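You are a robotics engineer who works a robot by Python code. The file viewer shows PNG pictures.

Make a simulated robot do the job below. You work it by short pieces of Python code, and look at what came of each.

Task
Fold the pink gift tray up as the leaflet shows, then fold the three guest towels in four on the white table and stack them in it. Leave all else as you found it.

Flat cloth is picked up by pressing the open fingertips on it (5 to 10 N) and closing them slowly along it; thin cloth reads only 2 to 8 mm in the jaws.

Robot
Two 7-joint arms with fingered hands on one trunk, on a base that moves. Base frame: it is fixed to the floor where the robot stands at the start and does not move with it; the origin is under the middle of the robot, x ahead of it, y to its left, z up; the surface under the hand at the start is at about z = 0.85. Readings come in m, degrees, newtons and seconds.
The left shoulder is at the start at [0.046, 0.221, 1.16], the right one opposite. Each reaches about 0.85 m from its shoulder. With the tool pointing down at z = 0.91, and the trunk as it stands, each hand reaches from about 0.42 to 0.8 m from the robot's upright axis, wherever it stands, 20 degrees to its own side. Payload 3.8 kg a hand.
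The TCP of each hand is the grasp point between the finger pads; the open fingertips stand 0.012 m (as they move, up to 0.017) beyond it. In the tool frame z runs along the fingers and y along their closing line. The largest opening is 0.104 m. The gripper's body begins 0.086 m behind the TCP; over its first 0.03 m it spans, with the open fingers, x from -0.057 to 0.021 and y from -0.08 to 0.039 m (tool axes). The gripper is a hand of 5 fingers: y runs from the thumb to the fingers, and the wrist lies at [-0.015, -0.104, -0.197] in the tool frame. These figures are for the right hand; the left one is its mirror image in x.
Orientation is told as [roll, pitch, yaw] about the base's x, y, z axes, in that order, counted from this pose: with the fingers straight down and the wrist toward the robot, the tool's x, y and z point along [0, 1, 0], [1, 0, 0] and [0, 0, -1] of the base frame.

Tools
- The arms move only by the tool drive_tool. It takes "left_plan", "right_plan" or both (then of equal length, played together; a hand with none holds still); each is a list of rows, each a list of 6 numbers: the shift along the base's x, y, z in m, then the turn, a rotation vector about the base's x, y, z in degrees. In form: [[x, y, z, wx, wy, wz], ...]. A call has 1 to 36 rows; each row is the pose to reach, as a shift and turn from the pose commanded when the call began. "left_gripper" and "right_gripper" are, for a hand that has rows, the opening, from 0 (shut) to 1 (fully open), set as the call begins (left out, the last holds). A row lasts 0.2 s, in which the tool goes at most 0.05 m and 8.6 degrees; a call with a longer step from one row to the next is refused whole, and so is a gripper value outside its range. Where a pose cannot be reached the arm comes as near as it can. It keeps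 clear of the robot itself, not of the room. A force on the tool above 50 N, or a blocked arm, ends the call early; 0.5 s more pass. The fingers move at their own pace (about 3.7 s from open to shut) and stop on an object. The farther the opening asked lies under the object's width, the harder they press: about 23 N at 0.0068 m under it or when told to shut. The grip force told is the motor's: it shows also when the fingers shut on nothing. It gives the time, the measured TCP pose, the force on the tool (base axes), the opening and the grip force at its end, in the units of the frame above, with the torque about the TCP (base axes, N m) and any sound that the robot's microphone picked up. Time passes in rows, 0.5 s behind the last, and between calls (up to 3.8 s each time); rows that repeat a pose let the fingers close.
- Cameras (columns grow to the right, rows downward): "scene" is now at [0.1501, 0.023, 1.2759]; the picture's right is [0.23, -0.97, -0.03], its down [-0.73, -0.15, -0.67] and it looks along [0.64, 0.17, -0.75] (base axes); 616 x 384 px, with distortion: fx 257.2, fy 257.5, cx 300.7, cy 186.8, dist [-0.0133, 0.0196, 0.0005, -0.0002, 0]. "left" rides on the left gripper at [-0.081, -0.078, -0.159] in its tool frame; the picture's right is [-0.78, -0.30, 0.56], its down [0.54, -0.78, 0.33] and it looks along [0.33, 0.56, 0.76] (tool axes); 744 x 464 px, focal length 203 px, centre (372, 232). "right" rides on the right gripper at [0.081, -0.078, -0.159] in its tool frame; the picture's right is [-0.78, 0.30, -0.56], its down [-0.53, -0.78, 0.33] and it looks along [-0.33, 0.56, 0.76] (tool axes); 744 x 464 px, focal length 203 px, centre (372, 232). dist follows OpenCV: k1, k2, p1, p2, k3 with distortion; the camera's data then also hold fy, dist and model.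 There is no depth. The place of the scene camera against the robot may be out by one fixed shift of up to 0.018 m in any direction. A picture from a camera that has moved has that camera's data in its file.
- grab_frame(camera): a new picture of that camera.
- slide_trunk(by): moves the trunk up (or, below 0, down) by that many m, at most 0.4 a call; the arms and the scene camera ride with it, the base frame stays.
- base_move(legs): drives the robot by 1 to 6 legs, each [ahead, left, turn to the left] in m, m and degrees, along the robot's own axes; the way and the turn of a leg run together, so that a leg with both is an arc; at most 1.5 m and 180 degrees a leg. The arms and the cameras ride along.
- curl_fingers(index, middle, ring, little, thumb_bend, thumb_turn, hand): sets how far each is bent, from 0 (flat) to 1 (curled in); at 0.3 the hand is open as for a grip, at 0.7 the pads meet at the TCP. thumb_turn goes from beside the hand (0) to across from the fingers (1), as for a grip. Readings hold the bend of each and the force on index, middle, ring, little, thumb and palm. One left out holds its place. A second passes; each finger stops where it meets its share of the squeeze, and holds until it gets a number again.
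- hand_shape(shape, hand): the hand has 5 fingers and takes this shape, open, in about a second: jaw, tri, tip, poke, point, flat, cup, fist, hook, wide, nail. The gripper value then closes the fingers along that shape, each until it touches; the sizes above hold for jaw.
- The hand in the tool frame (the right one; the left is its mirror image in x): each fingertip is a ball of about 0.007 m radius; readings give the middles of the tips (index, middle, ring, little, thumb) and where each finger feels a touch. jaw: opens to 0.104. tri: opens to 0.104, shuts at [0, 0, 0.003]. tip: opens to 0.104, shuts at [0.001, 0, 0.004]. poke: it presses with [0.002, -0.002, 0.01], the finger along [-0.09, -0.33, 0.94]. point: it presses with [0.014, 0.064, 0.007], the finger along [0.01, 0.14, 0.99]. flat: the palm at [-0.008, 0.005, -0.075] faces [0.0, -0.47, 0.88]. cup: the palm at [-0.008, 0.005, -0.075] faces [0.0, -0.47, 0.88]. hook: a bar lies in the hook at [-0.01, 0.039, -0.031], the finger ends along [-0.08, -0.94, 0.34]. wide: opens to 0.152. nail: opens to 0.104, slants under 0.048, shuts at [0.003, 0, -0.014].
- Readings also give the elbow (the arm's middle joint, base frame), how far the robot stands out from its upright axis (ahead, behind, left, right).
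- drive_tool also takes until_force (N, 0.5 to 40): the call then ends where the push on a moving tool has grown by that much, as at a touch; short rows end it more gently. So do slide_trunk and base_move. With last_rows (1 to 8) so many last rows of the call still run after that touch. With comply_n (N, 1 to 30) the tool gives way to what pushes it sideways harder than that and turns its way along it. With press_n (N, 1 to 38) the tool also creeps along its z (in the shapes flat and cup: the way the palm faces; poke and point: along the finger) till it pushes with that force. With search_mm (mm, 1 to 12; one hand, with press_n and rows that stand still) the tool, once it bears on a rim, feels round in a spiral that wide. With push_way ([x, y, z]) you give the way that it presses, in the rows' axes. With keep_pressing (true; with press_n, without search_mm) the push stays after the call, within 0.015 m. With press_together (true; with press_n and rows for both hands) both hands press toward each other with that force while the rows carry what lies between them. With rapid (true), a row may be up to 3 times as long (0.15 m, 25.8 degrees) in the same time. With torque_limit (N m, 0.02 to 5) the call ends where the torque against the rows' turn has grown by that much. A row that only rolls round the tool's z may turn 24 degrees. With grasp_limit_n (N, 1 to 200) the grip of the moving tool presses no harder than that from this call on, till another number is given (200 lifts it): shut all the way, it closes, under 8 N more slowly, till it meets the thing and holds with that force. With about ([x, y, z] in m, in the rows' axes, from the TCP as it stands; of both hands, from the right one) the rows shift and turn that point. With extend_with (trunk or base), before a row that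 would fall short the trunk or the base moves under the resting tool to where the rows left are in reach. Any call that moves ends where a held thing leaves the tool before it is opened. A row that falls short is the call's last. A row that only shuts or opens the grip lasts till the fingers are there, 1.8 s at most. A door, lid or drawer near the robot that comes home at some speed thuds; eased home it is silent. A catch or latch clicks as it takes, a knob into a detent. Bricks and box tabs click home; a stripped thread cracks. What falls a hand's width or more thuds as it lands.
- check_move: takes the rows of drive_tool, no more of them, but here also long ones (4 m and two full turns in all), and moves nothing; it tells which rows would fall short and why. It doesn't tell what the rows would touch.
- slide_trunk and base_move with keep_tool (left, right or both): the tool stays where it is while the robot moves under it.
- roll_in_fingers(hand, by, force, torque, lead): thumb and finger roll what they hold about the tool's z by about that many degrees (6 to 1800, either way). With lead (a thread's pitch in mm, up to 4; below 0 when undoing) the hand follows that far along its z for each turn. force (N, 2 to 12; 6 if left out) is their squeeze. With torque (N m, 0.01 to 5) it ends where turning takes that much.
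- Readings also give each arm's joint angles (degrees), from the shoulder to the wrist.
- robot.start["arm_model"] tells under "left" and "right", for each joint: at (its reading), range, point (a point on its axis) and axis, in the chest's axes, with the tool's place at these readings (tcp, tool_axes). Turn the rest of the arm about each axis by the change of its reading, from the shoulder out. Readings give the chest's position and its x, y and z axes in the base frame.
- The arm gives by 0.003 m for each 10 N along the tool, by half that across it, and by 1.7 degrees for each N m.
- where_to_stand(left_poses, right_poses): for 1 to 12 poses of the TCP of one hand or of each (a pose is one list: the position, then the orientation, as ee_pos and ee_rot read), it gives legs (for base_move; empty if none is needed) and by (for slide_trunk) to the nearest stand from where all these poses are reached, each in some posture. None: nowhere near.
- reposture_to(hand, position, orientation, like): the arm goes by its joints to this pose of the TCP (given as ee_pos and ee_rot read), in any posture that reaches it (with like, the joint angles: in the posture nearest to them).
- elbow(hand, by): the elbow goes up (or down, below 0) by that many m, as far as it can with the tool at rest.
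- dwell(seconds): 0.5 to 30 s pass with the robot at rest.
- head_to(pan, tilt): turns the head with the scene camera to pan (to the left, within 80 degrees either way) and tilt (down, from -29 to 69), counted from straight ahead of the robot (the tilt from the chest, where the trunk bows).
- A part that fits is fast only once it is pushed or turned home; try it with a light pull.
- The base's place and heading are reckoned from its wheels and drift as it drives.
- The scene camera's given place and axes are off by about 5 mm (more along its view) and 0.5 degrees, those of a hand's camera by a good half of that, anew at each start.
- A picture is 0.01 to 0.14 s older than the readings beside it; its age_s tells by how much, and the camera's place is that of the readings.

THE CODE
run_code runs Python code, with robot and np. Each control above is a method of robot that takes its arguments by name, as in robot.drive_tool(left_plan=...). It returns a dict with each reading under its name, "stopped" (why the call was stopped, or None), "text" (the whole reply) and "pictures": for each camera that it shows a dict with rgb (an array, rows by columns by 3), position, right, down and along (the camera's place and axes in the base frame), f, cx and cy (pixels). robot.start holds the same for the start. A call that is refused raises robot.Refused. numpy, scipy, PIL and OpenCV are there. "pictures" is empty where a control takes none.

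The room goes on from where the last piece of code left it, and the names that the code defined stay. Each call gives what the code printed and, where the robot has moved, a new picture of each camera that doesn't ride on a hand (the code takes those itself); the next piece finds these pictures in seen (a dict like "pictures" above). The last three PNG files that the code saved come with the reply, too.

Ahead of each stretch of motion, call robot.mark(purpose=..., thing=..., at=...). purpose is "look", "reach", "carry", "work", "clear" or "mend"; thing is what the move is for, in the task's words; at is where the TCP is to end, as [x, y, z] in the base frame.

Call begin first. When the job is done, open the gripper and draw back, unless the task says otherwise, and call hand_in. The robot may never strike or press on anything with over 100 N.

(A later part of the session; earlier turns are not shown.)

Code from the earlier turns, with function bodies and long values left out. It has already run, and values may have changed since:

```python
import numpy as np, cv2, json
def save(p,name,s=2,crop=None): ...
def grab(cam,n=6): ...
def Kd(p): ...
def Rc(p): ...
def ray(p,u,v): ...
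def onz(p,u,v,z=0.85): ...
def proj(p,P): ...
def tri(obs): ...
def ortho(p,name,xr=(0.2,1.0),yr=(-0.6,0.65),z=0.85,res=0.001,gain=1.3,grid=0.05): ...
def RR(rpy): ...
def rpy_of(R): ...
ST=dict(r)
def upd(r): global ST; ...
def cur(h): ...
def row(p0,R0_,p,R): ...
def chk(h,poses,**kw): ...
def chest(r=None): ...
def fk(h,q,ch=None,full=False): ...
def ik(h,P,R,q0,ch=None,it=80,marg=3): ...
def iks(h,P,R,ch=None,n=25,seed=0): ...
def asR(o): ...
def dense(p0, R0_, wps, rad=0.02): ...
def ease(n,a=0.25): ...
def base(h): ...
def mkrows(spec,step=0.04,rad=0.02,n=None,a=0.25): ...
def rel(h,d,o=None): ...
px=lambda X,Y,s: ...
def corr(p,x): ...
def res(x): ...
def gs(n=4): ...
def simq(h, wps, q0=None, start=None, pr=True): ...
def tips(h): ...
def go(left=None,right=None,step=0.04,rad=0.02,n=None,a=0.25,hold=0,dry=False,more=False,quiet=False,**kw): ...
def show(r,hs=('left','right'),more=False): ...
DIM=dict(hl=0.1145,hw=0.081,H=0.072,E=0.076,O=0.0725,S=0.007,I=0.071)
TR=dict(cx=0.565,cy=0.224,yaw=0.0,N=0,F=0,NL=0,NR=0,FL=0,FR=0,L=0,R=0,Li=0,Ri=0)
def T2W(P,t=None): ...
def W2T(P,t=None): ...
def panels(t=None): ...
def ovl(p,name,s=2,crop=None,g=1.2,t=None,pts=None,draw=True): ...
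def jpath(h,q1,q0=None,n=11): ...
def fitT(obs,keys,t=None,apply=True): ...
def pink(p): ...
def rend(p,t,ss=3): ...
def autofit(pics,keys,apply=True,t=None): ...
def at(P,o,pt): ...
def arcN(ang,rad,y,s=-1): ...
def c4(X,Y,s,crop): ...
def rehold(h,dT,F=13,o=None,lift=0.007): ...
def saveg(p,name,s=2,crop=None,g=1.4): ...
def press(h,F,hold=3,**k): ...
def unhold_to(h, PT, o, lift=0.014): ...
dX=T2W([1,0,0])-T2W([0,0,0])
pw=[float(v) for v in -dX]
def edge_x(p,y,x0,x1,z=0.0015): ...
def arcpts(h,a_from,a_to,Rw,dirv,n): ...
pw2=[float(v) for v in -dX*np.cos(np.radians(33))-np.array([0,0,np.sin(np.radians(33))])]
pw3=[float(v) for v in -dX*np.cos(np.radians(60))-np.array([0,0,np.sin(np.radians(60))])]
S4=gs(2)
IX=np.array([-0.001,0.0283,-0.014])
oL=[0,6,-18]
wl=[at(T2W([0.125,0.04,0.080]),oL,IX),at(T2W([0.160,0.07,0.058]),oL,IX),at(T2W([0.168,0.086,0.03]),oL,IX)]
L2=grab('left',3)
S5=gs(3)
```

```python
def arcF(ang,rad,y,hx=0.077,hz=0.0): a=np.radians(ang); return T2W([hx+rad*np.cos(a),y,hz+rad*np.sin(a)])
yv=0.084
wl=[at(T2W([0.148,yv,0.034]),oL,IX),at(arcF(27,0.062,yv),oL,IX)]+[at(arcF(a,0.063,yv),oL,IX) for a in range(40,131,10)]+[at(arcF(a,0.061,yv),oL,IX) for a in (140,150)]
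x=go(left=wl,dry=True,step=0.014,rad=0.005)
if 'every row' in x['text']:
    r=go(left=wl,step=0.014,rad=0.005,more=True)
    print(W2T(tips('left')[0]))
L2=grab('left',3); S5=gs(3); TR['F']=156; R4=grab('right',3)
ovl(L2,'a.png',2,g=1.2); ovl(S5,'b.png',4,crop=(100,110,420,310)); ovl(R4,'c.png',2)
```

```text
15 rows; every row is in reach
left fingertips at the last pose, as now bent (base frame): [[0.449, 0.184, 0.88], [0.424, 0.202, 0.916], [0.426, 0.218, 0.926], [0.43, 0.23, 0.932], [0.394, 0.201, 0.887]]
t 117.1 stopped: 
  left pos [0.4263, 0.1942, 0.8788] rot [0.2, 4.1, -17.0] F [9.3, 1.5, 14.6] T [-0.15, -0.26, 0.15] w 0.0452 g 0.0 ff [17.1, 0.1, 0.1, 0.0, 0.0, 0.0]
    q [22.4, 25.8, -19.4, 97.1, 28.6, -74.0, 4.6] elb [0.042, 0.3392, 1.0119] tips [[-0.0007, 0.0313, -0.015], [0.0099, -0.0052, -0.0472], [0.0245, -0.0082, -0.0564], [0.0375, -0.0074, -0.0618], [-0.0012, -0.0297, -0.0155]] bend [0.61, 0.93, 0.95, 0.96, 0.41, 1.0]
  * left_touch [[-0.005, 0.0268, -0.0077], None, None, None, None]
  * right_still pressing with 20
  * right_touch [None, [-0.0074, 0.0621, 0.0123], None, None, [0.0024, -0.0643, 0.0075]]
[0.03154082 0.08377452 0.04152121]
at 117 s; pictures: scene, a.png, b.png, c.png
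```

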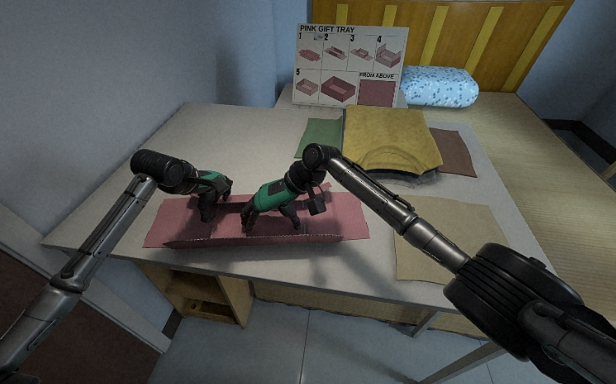

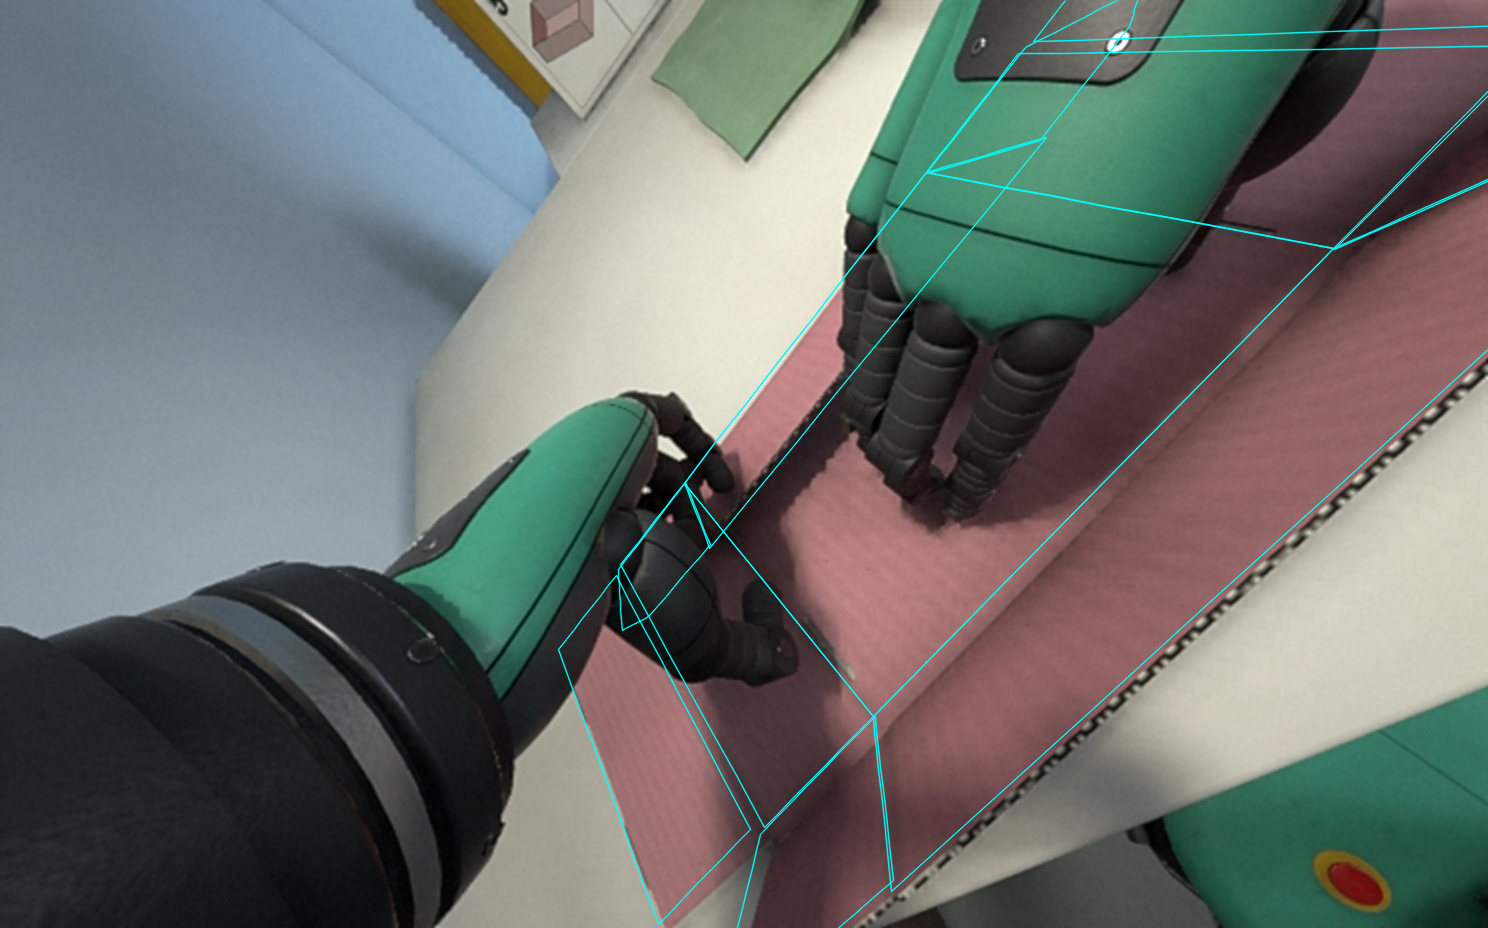

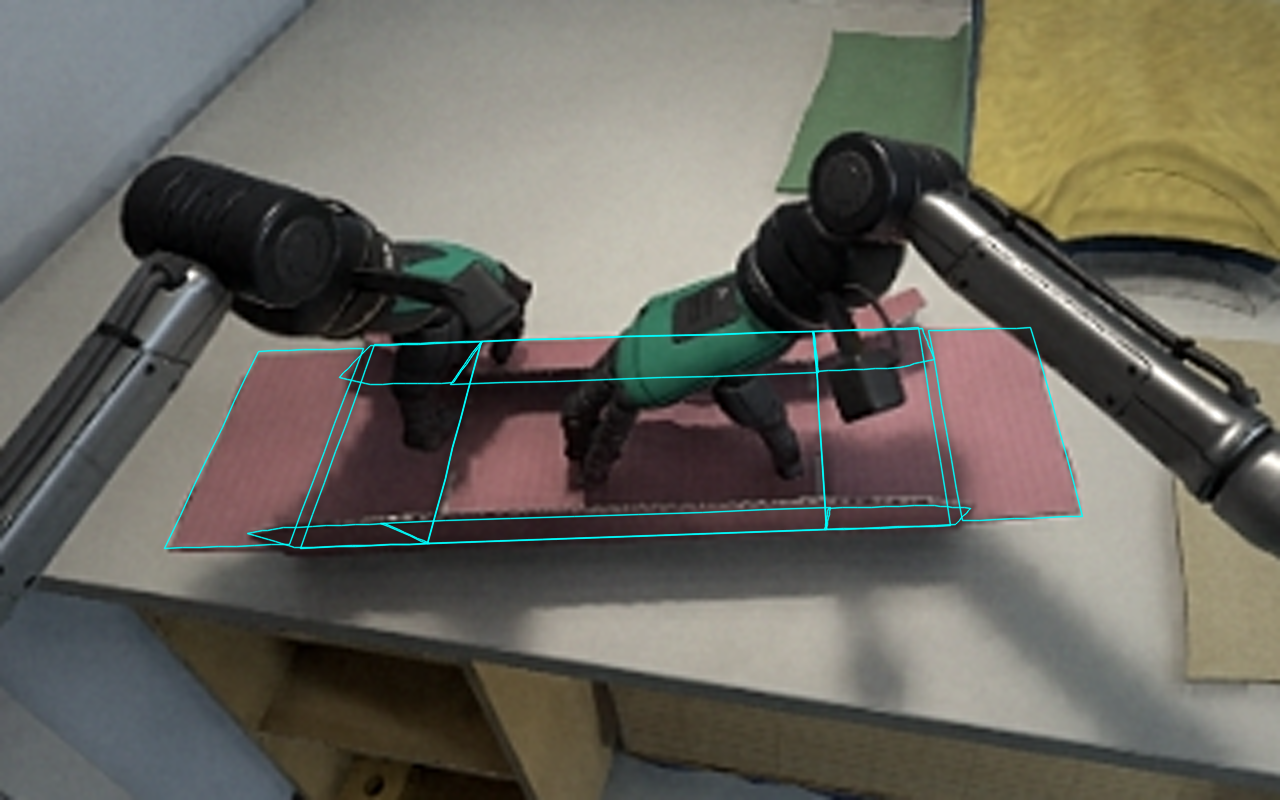

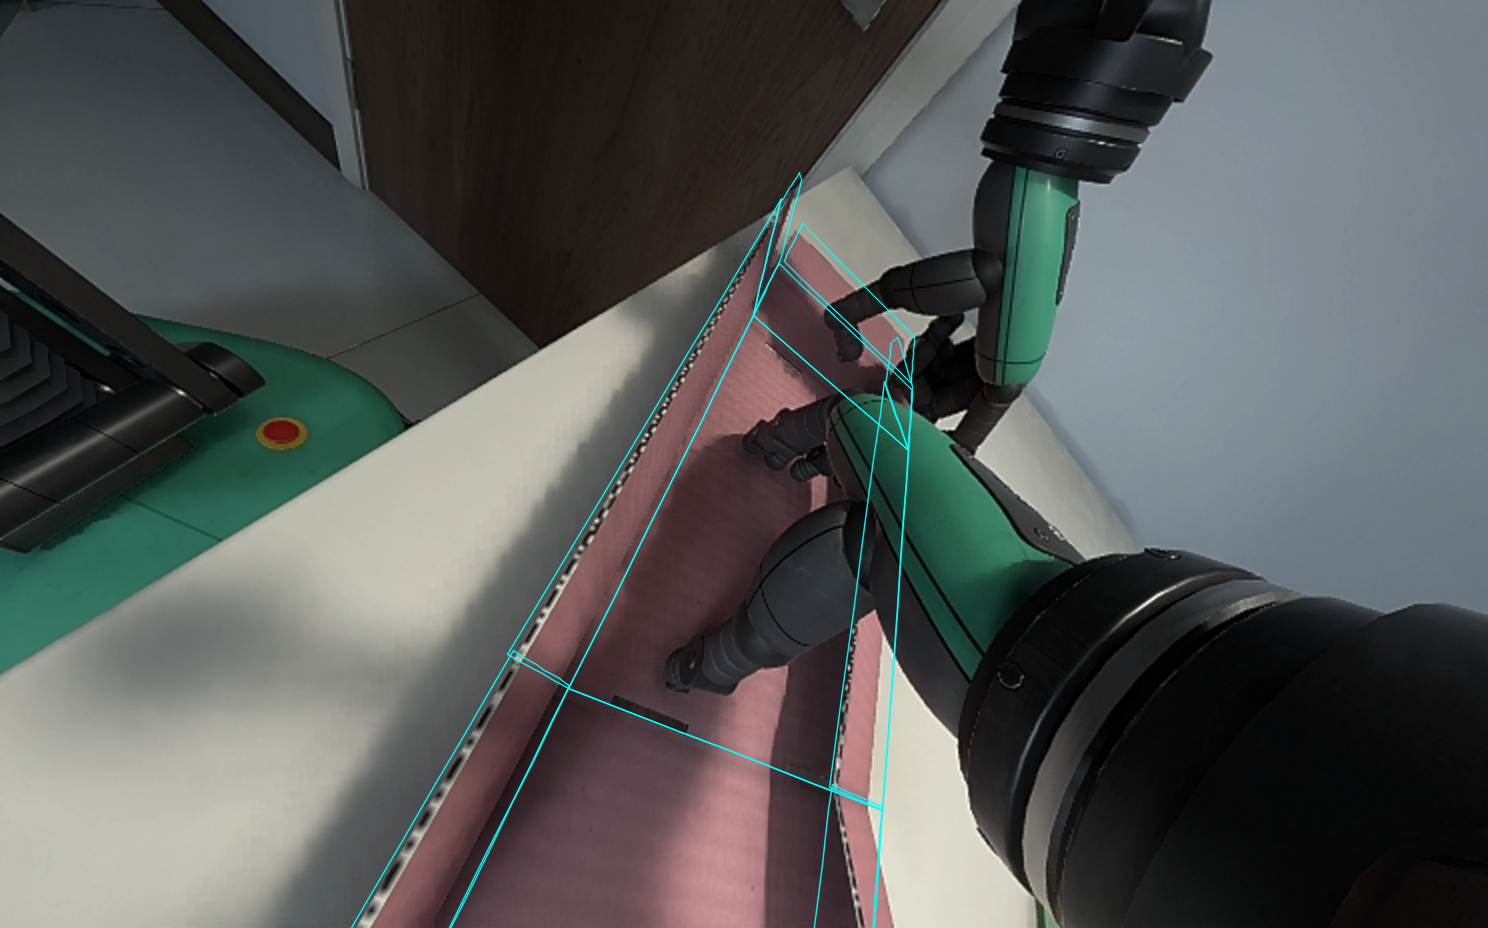

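```python
S4=S5; R3=R4
wl=[at(arcF(a,0.063,yv),oL,IX) for a in (125,110,95,80,66)]+[at(T2W([0.108,yv+0.005,0.09]),oL,IX),at(T2W([0.06,0.13,0.125]),[0,-8,-15],IX)]
r=go(left=wl,step=0.022,rad=0.008,more=True)
L2=grab('left',3); S5=gs(3); TR['F']=75; R4=grab('right',3)
ovl(L2,'a.png',2,g=1.2); ovl(S5,'b.png',4,crop=(100,110,420,310)); ovl(R4,'c.png',2)
```

```text
t 122.0 stopped: 
  left pos [0.4578, 0.2387, 0.9574] rot [0.2, -8.3, -14.6] F [0.5, -0.5, 0.0] T [0.06, 0.07, 0.01] w 0.0429 g 0.0 ff [0.0, 0.0, 0.1, 0.0, 0.0, 0.1]
    q [21.6, 30.0, -10.5, 103.3, 33.1, -69.4, 2.6] elb [0.0363, 0.3621, 1.0219] tips [[-0.0006, 0.0284, -0.0137], [0.0099, -0.0052, -0.0472], [0.0245, -0.0082, -0.0564], [0.0375, -0.0074, -0.0618], [-0.0012, -0.0297, -0.0155]] bend [0.62, 0.93, 0.95, 0.96, 0.41, 1.0]
  * right_still pressing with 20
  * right_touch [None, [-0.0069, 0.0623, 0.0125], None, None, [0.0028, -0.0656, 0.0075]]
at 122 s; pictures: scene, a.png, b.png, c.png
```

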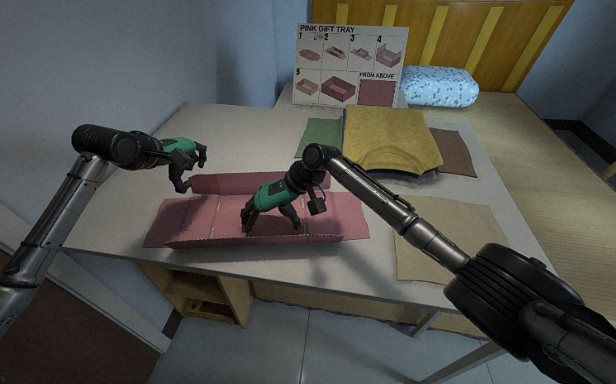

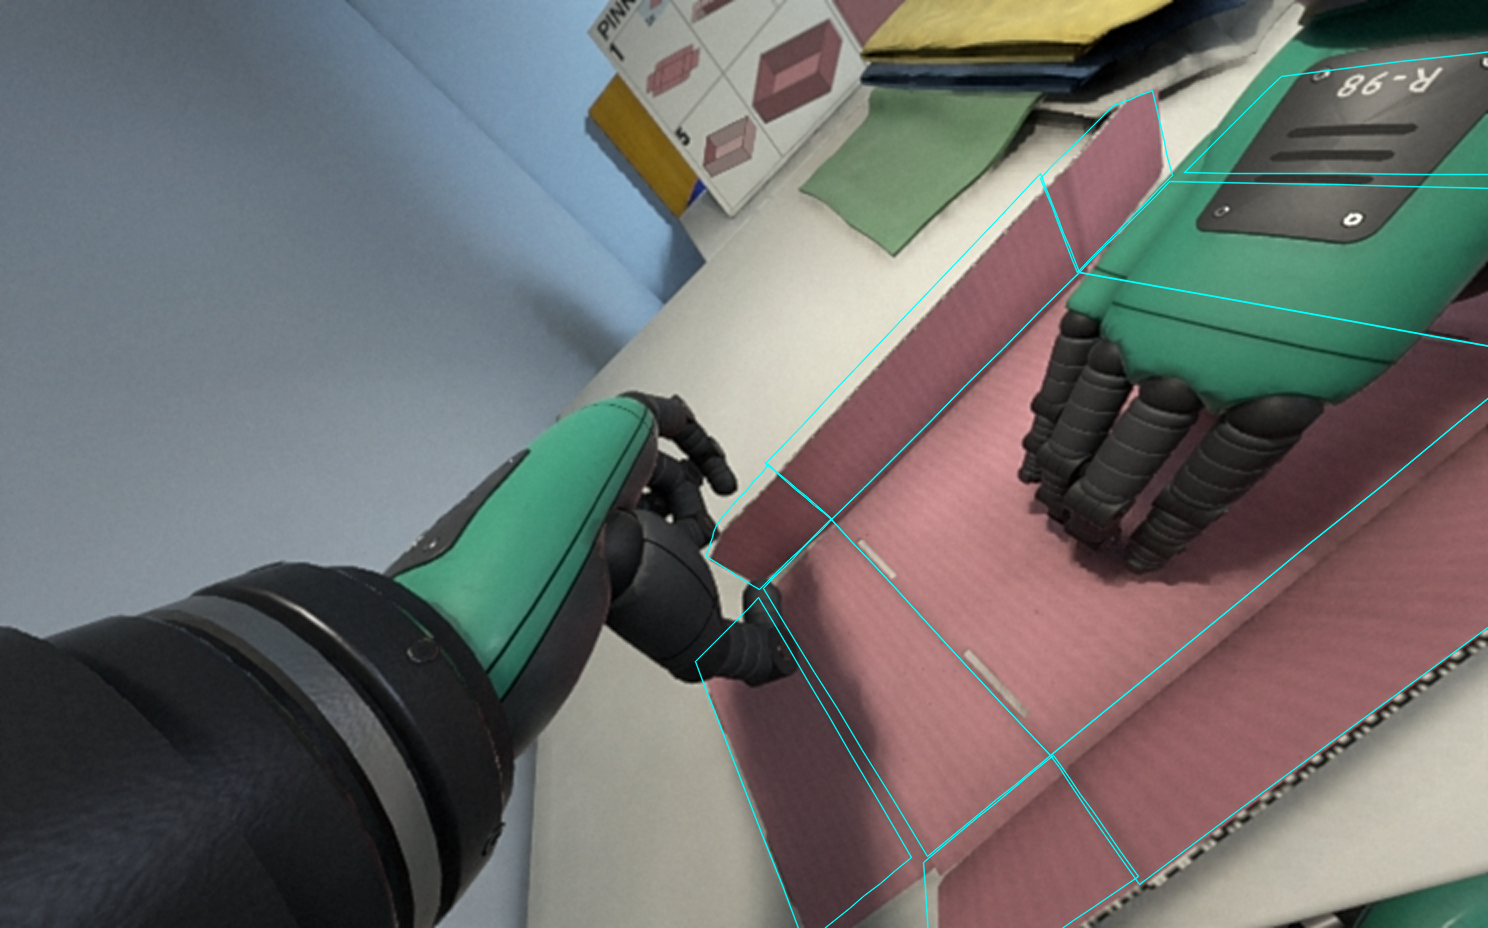

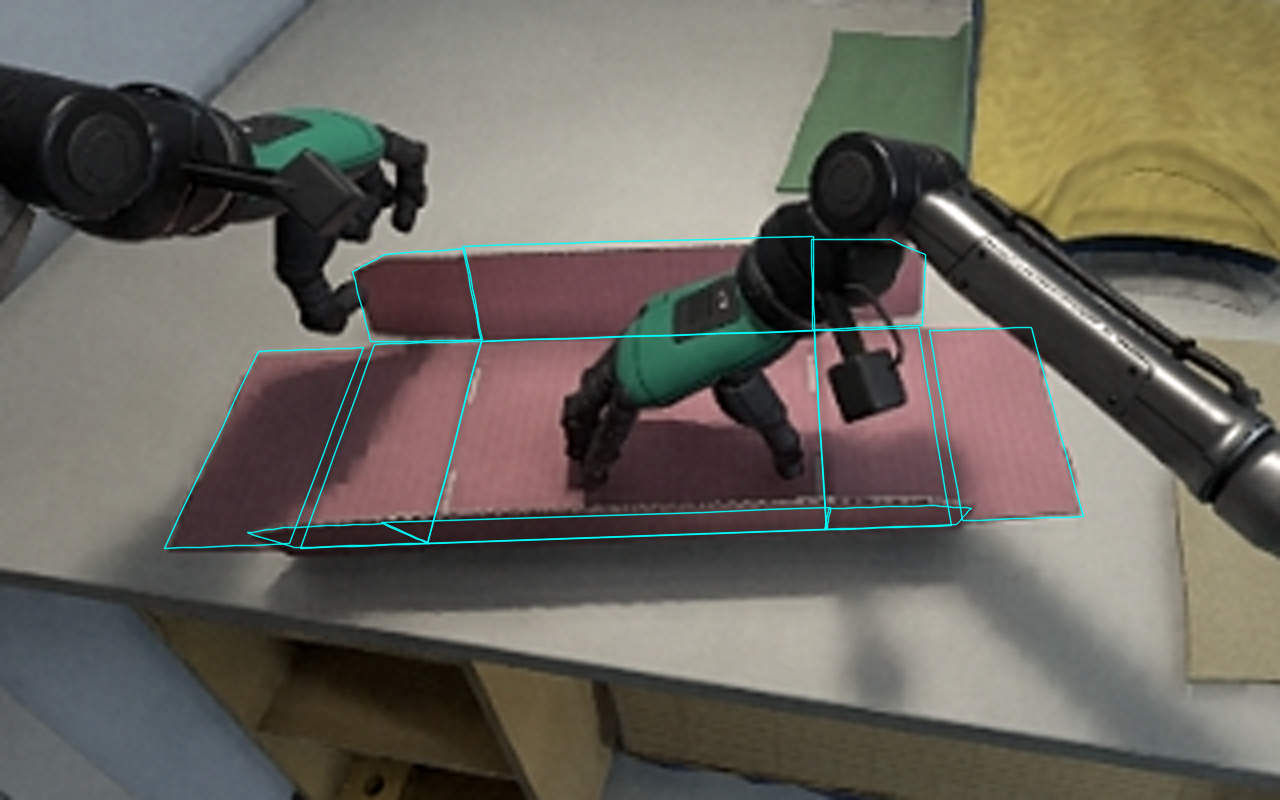

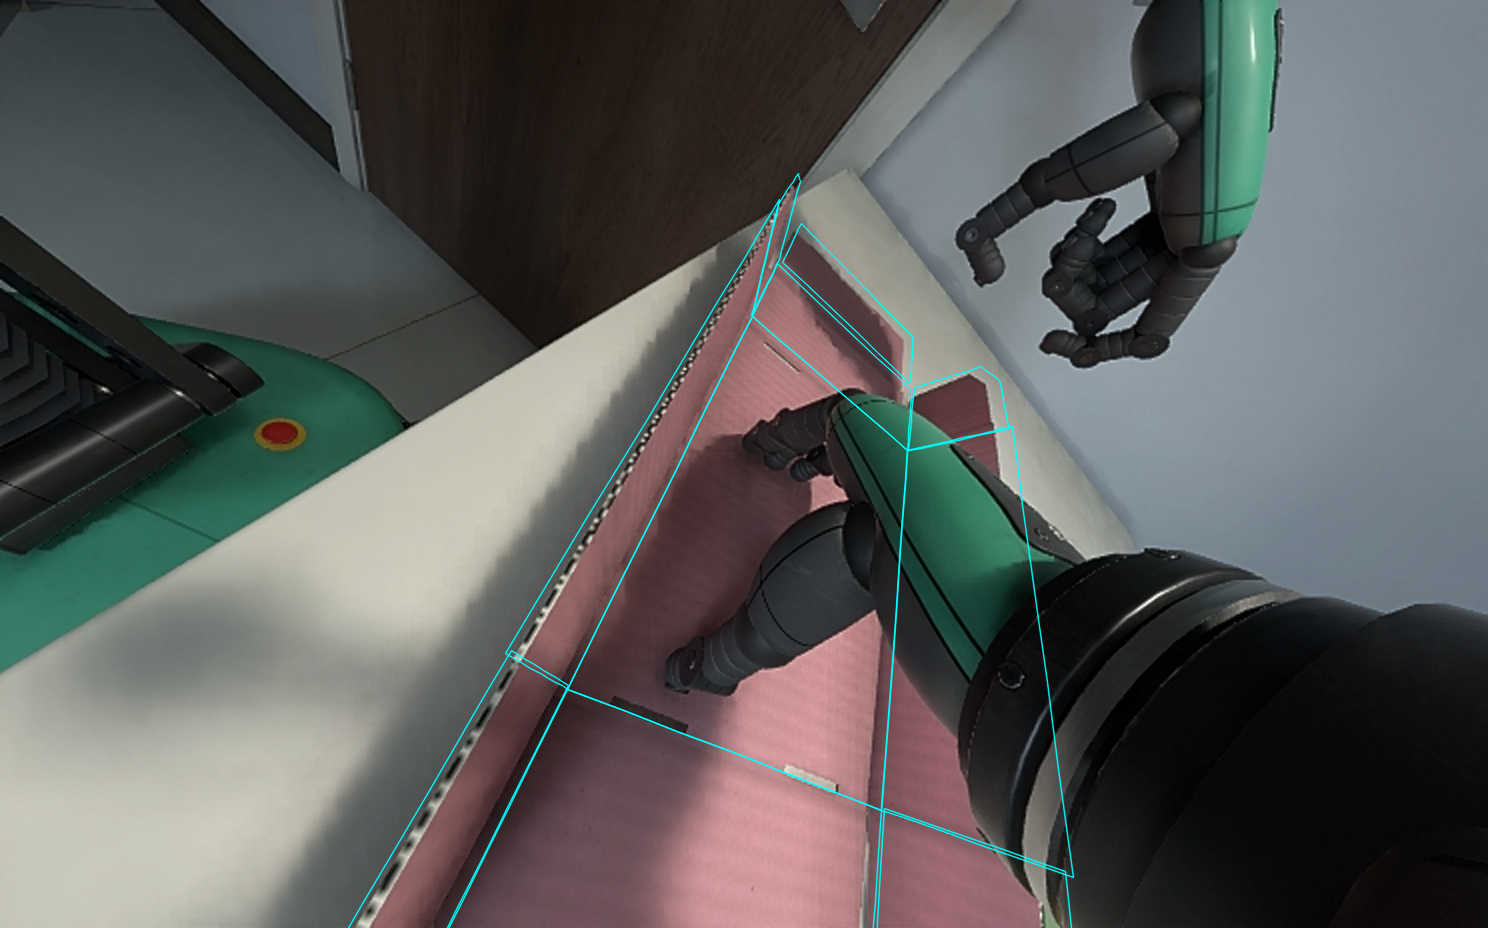

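```python
TR.update(F=77,N=66,FR=-5)
def earpt(s,k,gam,wall,rho=0.05,u=0.04):
    # s: -1 near / +1 far wall, k: +1 left / -1 right
    g=np.radians(gam); a=np.radians(wall); up=np.array([s*np.cos(a),0,np.sin(a)]); nr=np.array([-s*np.sin(a),0,np.cos(a)])
    return np.array([s*DIM['hw'],k*(DIM['hl']-0.001),0.001])+u*up+rho*np.sin(g)*nr+[0,k*rho*np.cos(g),0]
THo=np.array([0.0,-0.059,0.002])
oF=[0,-22,-30]
robot.mark(purpose="reach", thing="far left ear of the pink gift tray", at=[float(v) for v in at(T2W([0.125,0.163,0.04]),oF,THo)[0]])
wl=[at(T2W([0.06,0.16,0.12]),oF,THo),at(T2W([0.126,0.165,0.105]),oF,THo)]
far=[(-35,80),(-10,92),(15,94),(40,92),(65,86),(90,78),(112,73),(128,70),(138,68)]
w2=[at(T2W([0.126,0.165,0.04]),oF,THo)]+[at(T2W(earpt(1,1,g,a)),oF,THo) for g,a in far[1:]]
for g,a in far: print(g,earpt(1,1,g,a).round(3))
x=go(left=wl+w2,dry=True,step=0.025,rad=0.005)
if 'every row' in x['text']:
    r=go(left=wl,step=0.02,rad=0.02,n=9,left_gripper=1.0,more=True)
L2=grab('left',3); S5=gs(3); R4=grab('right',3)
ovl(S5,'b.png',4,crop=(100,110,420,310)); ovl(R4,'c.png',2)
```

```text
-35 [0.116 0.154 0.035]
-10 [0.088 0.163 0.041]
15 [0.065 0.162 0.04 ]
40 [0.047 0.152 0.04 ]
65 [0.039 0.135 0.044]
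90 [0.04  0.114 0.051]
112 [0.048 0.095 0.053]
128 [0.058 0.083 0.052]
138 [0.065 0.076 0.051]
20 rows; every row is in reach
left fingertips at the last pose, as now bent (base frame): [[0.555, 0.139, 0.948], [0.522, 0.169, 0.966], [0.524, 0.187, 0.973], [0.528, 0.198, 0.979], [0.508, 0.166, 0.927]]
t 124.4 stopped: 
  left pos [0.5939, 0.2414, 0.9793] rot [-0.1, -22.2, -29.6] F [0.3, -0.3, 0.0] T [0.04, 0.03, -0.02] w 0.0944 g 0.0 ff [0.1, 0.0, 0.0, 0.0, 0.1, 0.1]
    q [44.7, 23.2, -12.6, 63.6, 58.4, -52.2, -36.9] elb [0.1292, 0.3301, 1.0731] tips [[0.0002, 0.0551, 0.0037], [0.0099, -0.0052, -0.0472], [0.0245, -0.0082, -0.0564], [0.0375, -0.0074, -0.0618], [-0.0003, -0.0593, 0.0012]] bend [0.32, 0.93, 0.95, 0.96, 0.34, 0.97]
  * right_still pressing with 20
  * right_touch [None, [-0.0078, 0.0615, 0.0112], None, None, [0.0031, -0.0652, 0.0076]]
at 125 s; pictures: scene, b.png, c.png
```

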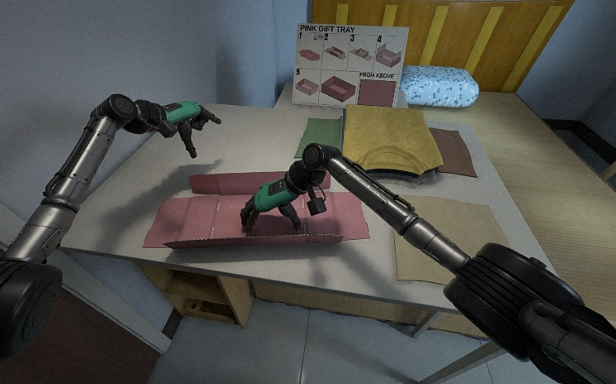

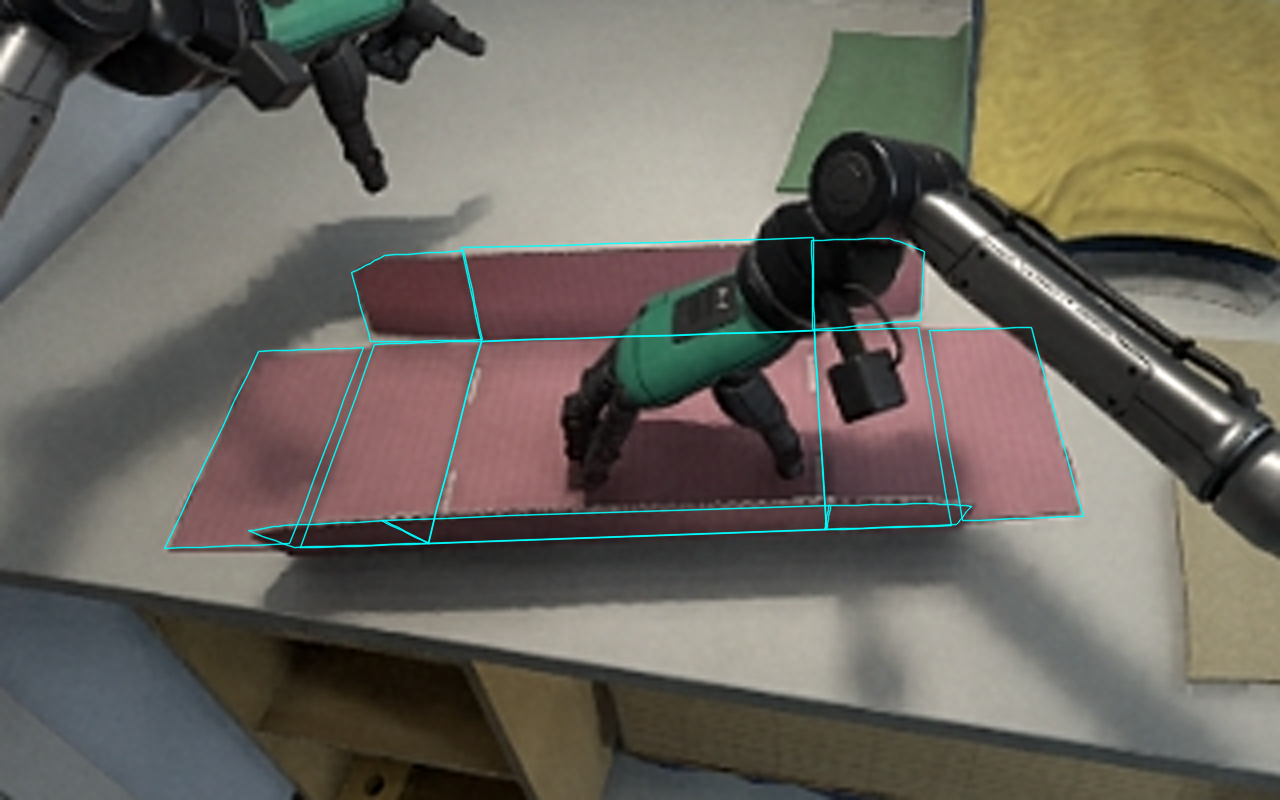

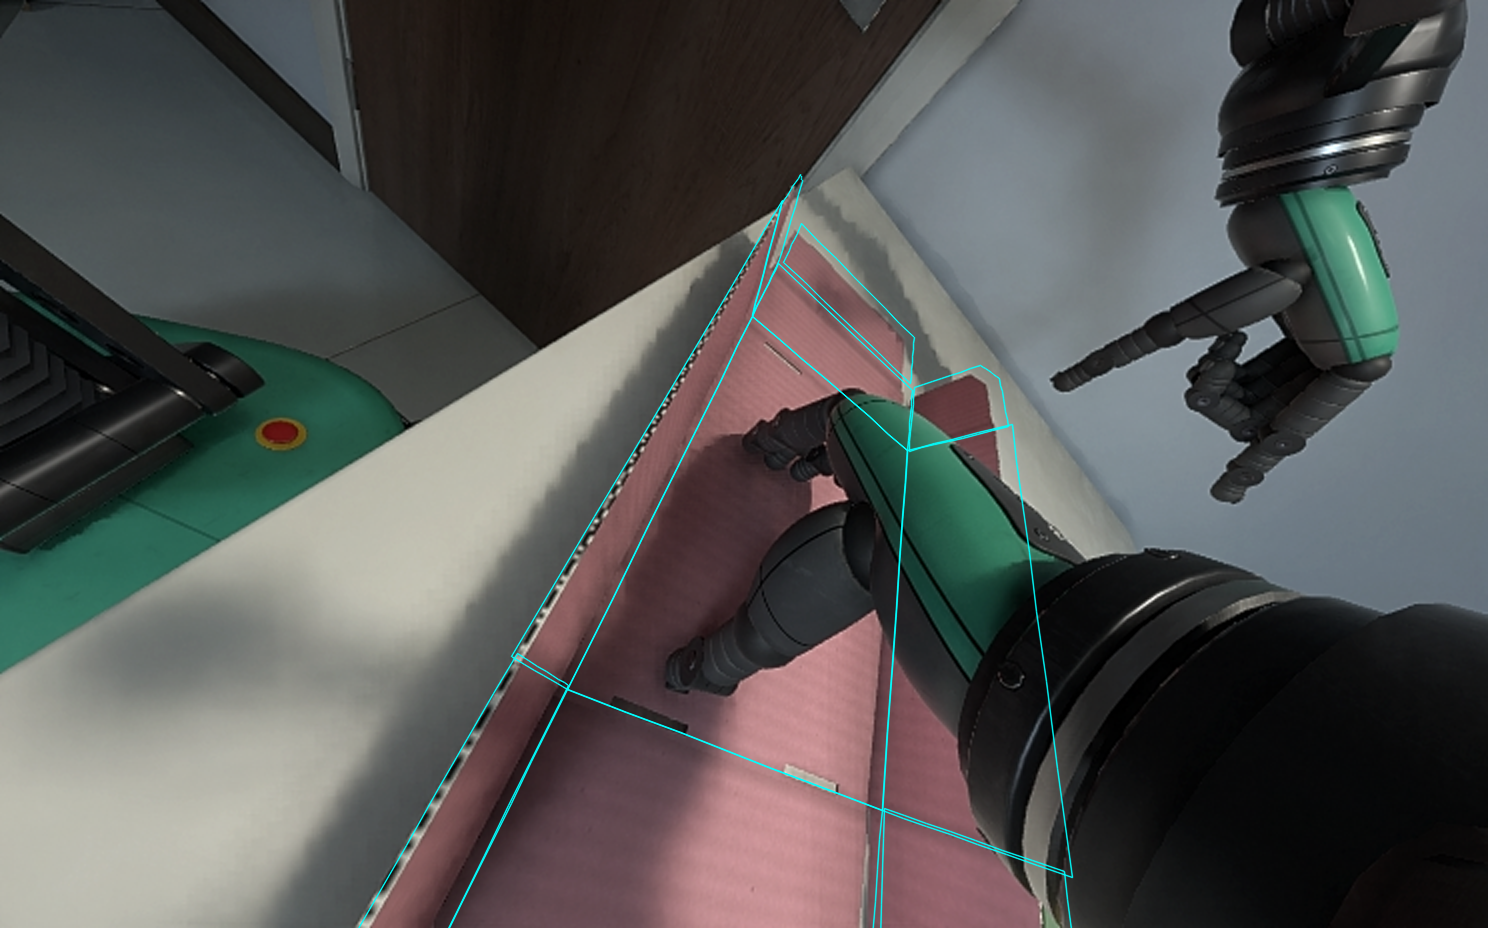

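```python
print(ST['t'], ST['left_ee_pos'])
Lc=grab('left',1); pc,Rc_=cur('left'); dcam=np.linalg.norm(np.array(Lc['position'])-(pc+Rc_@[-0.081,-0.078,-0.159])); print('camera vs last reading',round(dcam,4))
if dcam<0.006:
    robot.mark(purpose="work", thing="far left ear of the pink gift tray, folded in", at=[float(v) for v in w2[-1][0]])
    r=go(left=w2[:-1],step=0.016,rad=0.006,more=True)
    print(W2T(tips('left')[4]))
L2=grab('left',3); S5=gs(3); R4=grab('right',3); TR.update(FL=138,F=70)
ovl(L2,'a.png',2,g=1.2); ovl(S5,'b.png',4,crop=(100,110,420,310)); ovl(R4,'c.png',2)
```

```text
124.4 [0.5939, 0.2414, 0.9793]
camera vs last reading 0.0013
t 130.5 stopped: 
  left pos [0.5289, 0.1569, 0.9255] rot [-0.1, -22.2, -29.5] F [0.6, -0.5, 0.7] T [0.05, 0.06, 0.01] w 0.1017 g 0.0 ff [0.0, 0.1, 0.0, 0.0, 0.9, 0.1]
    q [27.7, 19.8, -15.0, 84.0, 44.7, -47.6, -22.6] elb [0.0689, 0.313, 1.0149] tips [[0.0001, 0.0563, 0.0032], [0.0099, -0.0052, -0.0472], [0.0245, -0.0082, -0.0564], [0.0375, -0.0074, -0.0618], [-0.0078, -0.0608, 0.0012]] bend [0.31, 0.93, 0.95, 0.96, 0.29, 0.94]
  * left_touch [None, None, None, None, [-0.0123, -0.0691, 0.0064]]
  * right_still pressing with 20
  * right_touch [None, [-0.0081, 0.0618, 0.0116], None, None, [0.004, -0.0638, 0.0084]]
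[0.05074209 0.07652144 0.05142884]
at 131 s; pictures: scene, a.png, b.png, c.png
```

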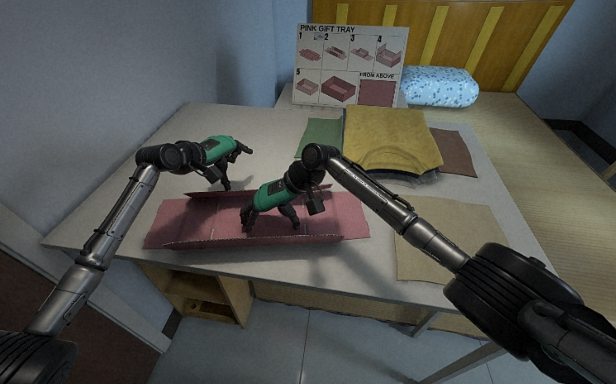

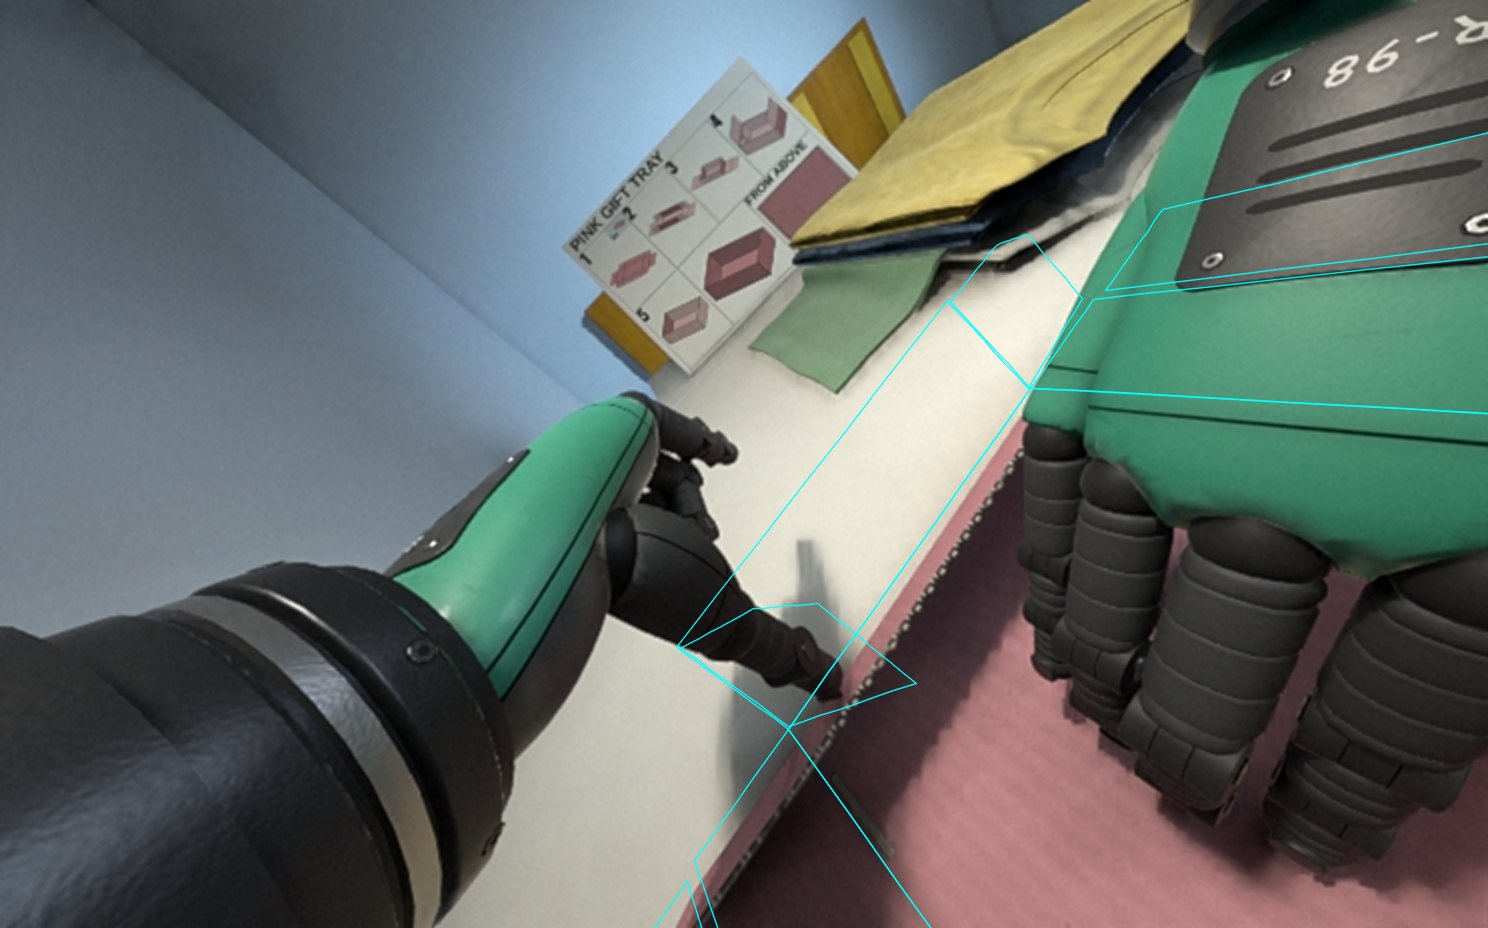

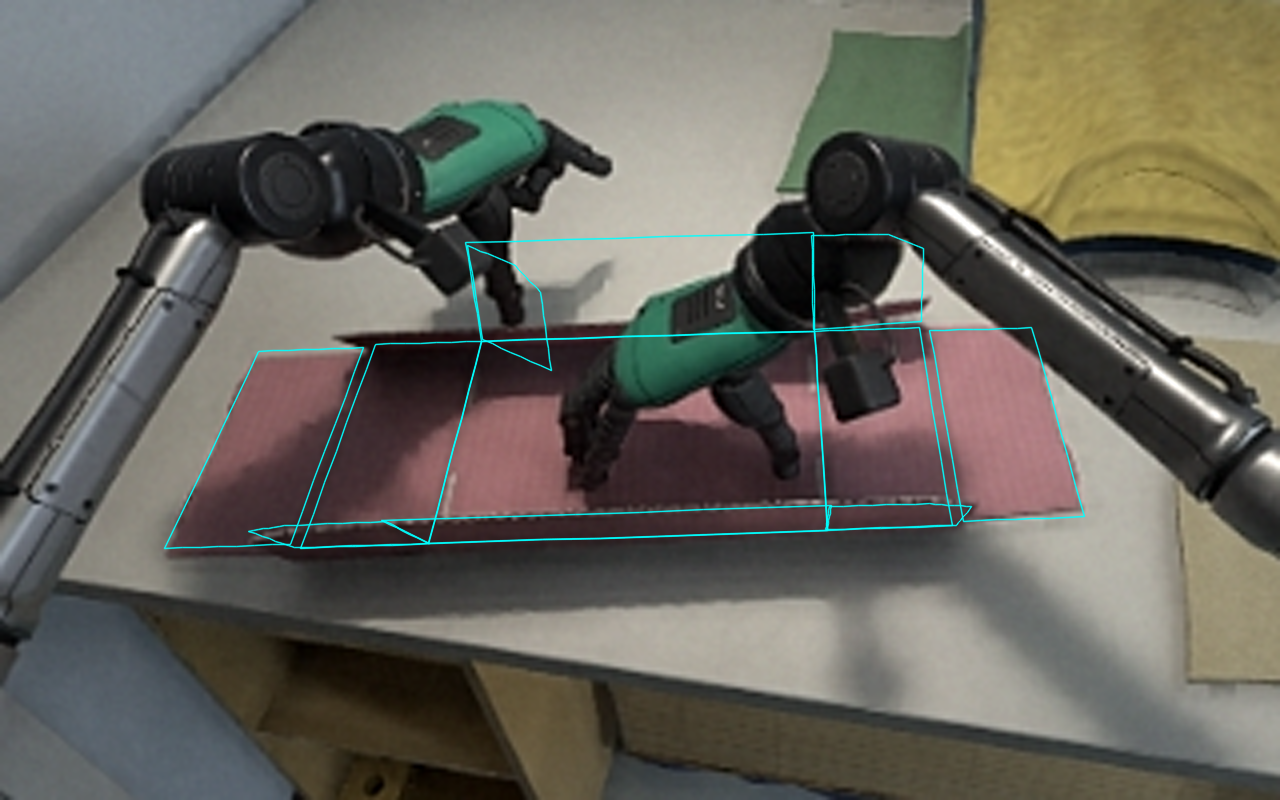

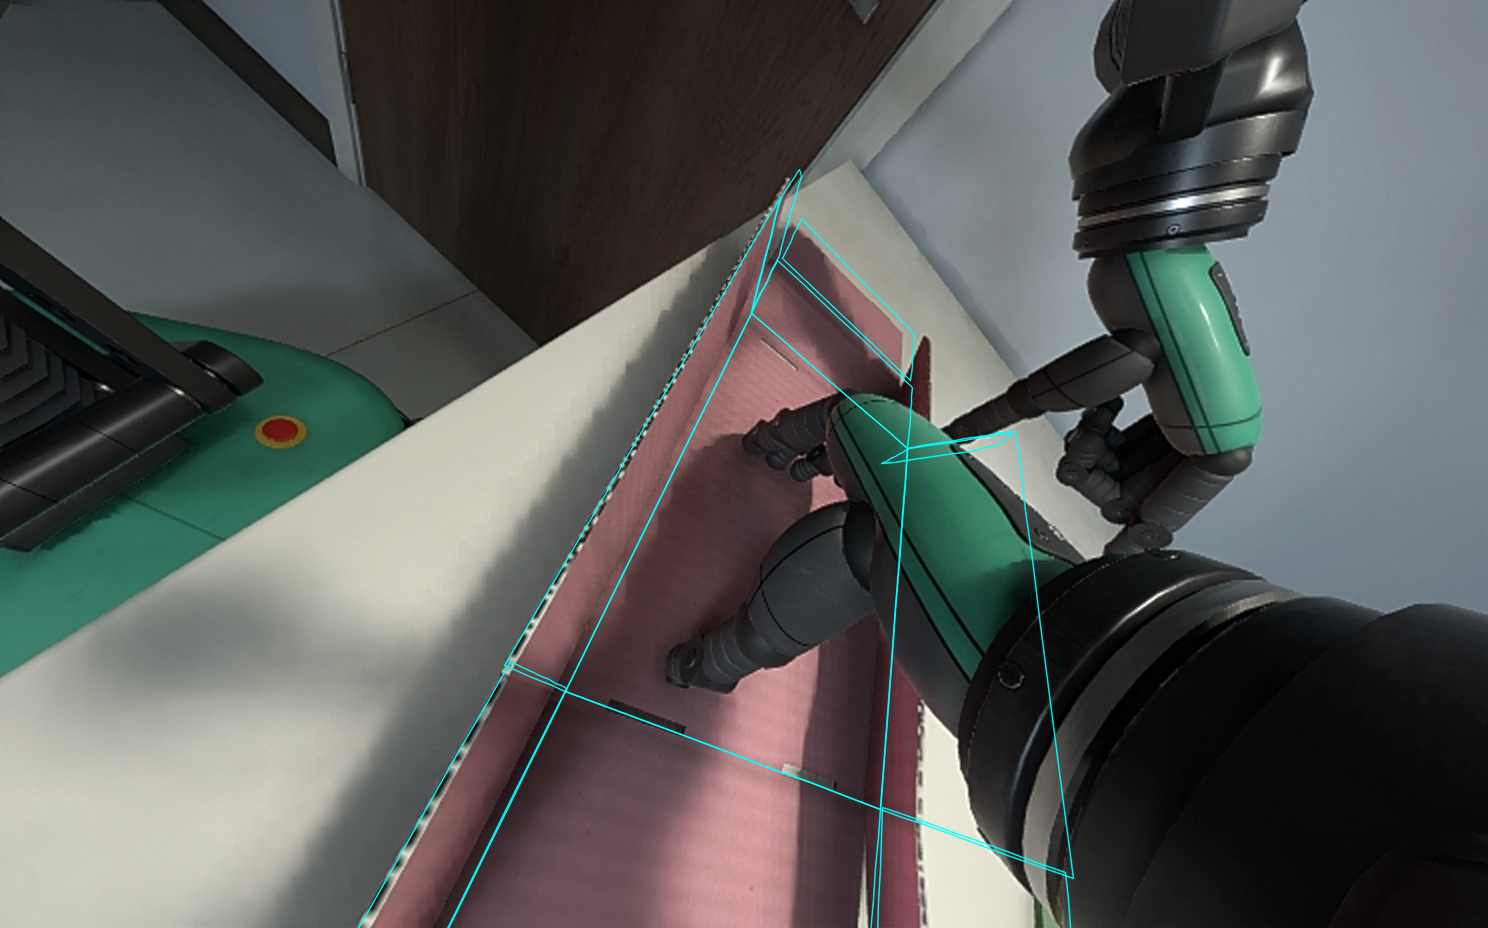

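```python
robot.mark(purpose="mend", thing="far left ear of the pink gift tray, pushed low near its tip", at=[0.50,0.24,0.89])
OFL=np.array([-0.004,-0.005,0.0]); THo=np.array([-0.004,-0.060,0.0015])
def earw(s,k,lst,off,pt,rho=0.06): return [at(T2W(earpt(s,k,g,a,rho,u)+off),[0,p,y],pt) for g,a,u,p,y in lst]
wl=[at(T2W([0.105,0.10,0.055]),[0,-20,-25],THo),at(T2W([0.128,0.145,0.04]),[0,-10,-15],THo),at(T2W([0.114,0.167,0.018]),[0,-4,-10],THo)]
e1=earw(1,1,[(-8,90,.018,-4,-10),(15,92,.018,-4,-10),(35,90,.02,-6,-12),(52,86,.025,-12,-15)],OFL,THo)
x=go(left=wl+e1,dry=True,step=0.016,rad=0.006)
if 'every row' in x['text']:
    r=go(left=wl+e1,step=0.016,rad=0.006,more=True)
    print(W2T(tips('left')[4]))
L2=grab('left',3); S5=gs(3); R4=grab('right',3); TR.update(FL=60,F=86)
ovl(L2,'a.png',2,g=1.2); ovl(S5,'b.png',4,crop=(100,110,420,310))
```

```text
22 rows; every row is in reach
left fingertips at the last pose, as now bent (base frame): [[0.564, 0.22, 0.902], [0.5, 0.246, 0.938], [0.498, 0.263, 0.946], [0.5, 0.275, 0.952], [0.455, 0.246, 0.879]]
t 135.6 stopped: 
  left pos [0.5115, 0.2346, 0.8925] rot [-0.2, -12.2, -14.5] F [0.9, 0.6, -0.3] T [-0.03, 0.06, -0.07] w 0.097 g 0.1 ff [0.0, 0.0, 0.0, 0.0, 0.5, 0.0]
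    q [25.0, 24.0, -13.4, 85.7, 31.3, -53.6, -4.4] elb [0.0549, 0.333, 1.016] tips [[0.0001, 0.0563, 0.0032], [0.0099, -0.0052, -0.0472], [0.0245, -0.0082, -0.0564], [0.0375, -0.0074, -0.0618], [-0.0003, -0.0606, 0.0015]] bend [0.31, 0.93, 0.95, 0.96, 0.33, 0.97]
  * left_touch [None, None, None, None, [-0.0112, -0.0495, -0.0378]]
  * right_still pressing with 20
  * right_touch [None, [-0.0079, 0.0618, 0.0108], None, None, [0.0038, -0.0635, 0.0086]]
[0.03173038 0.14884158 0.02822863]
at 136 s; pictures: scene, a.png, b.png
```

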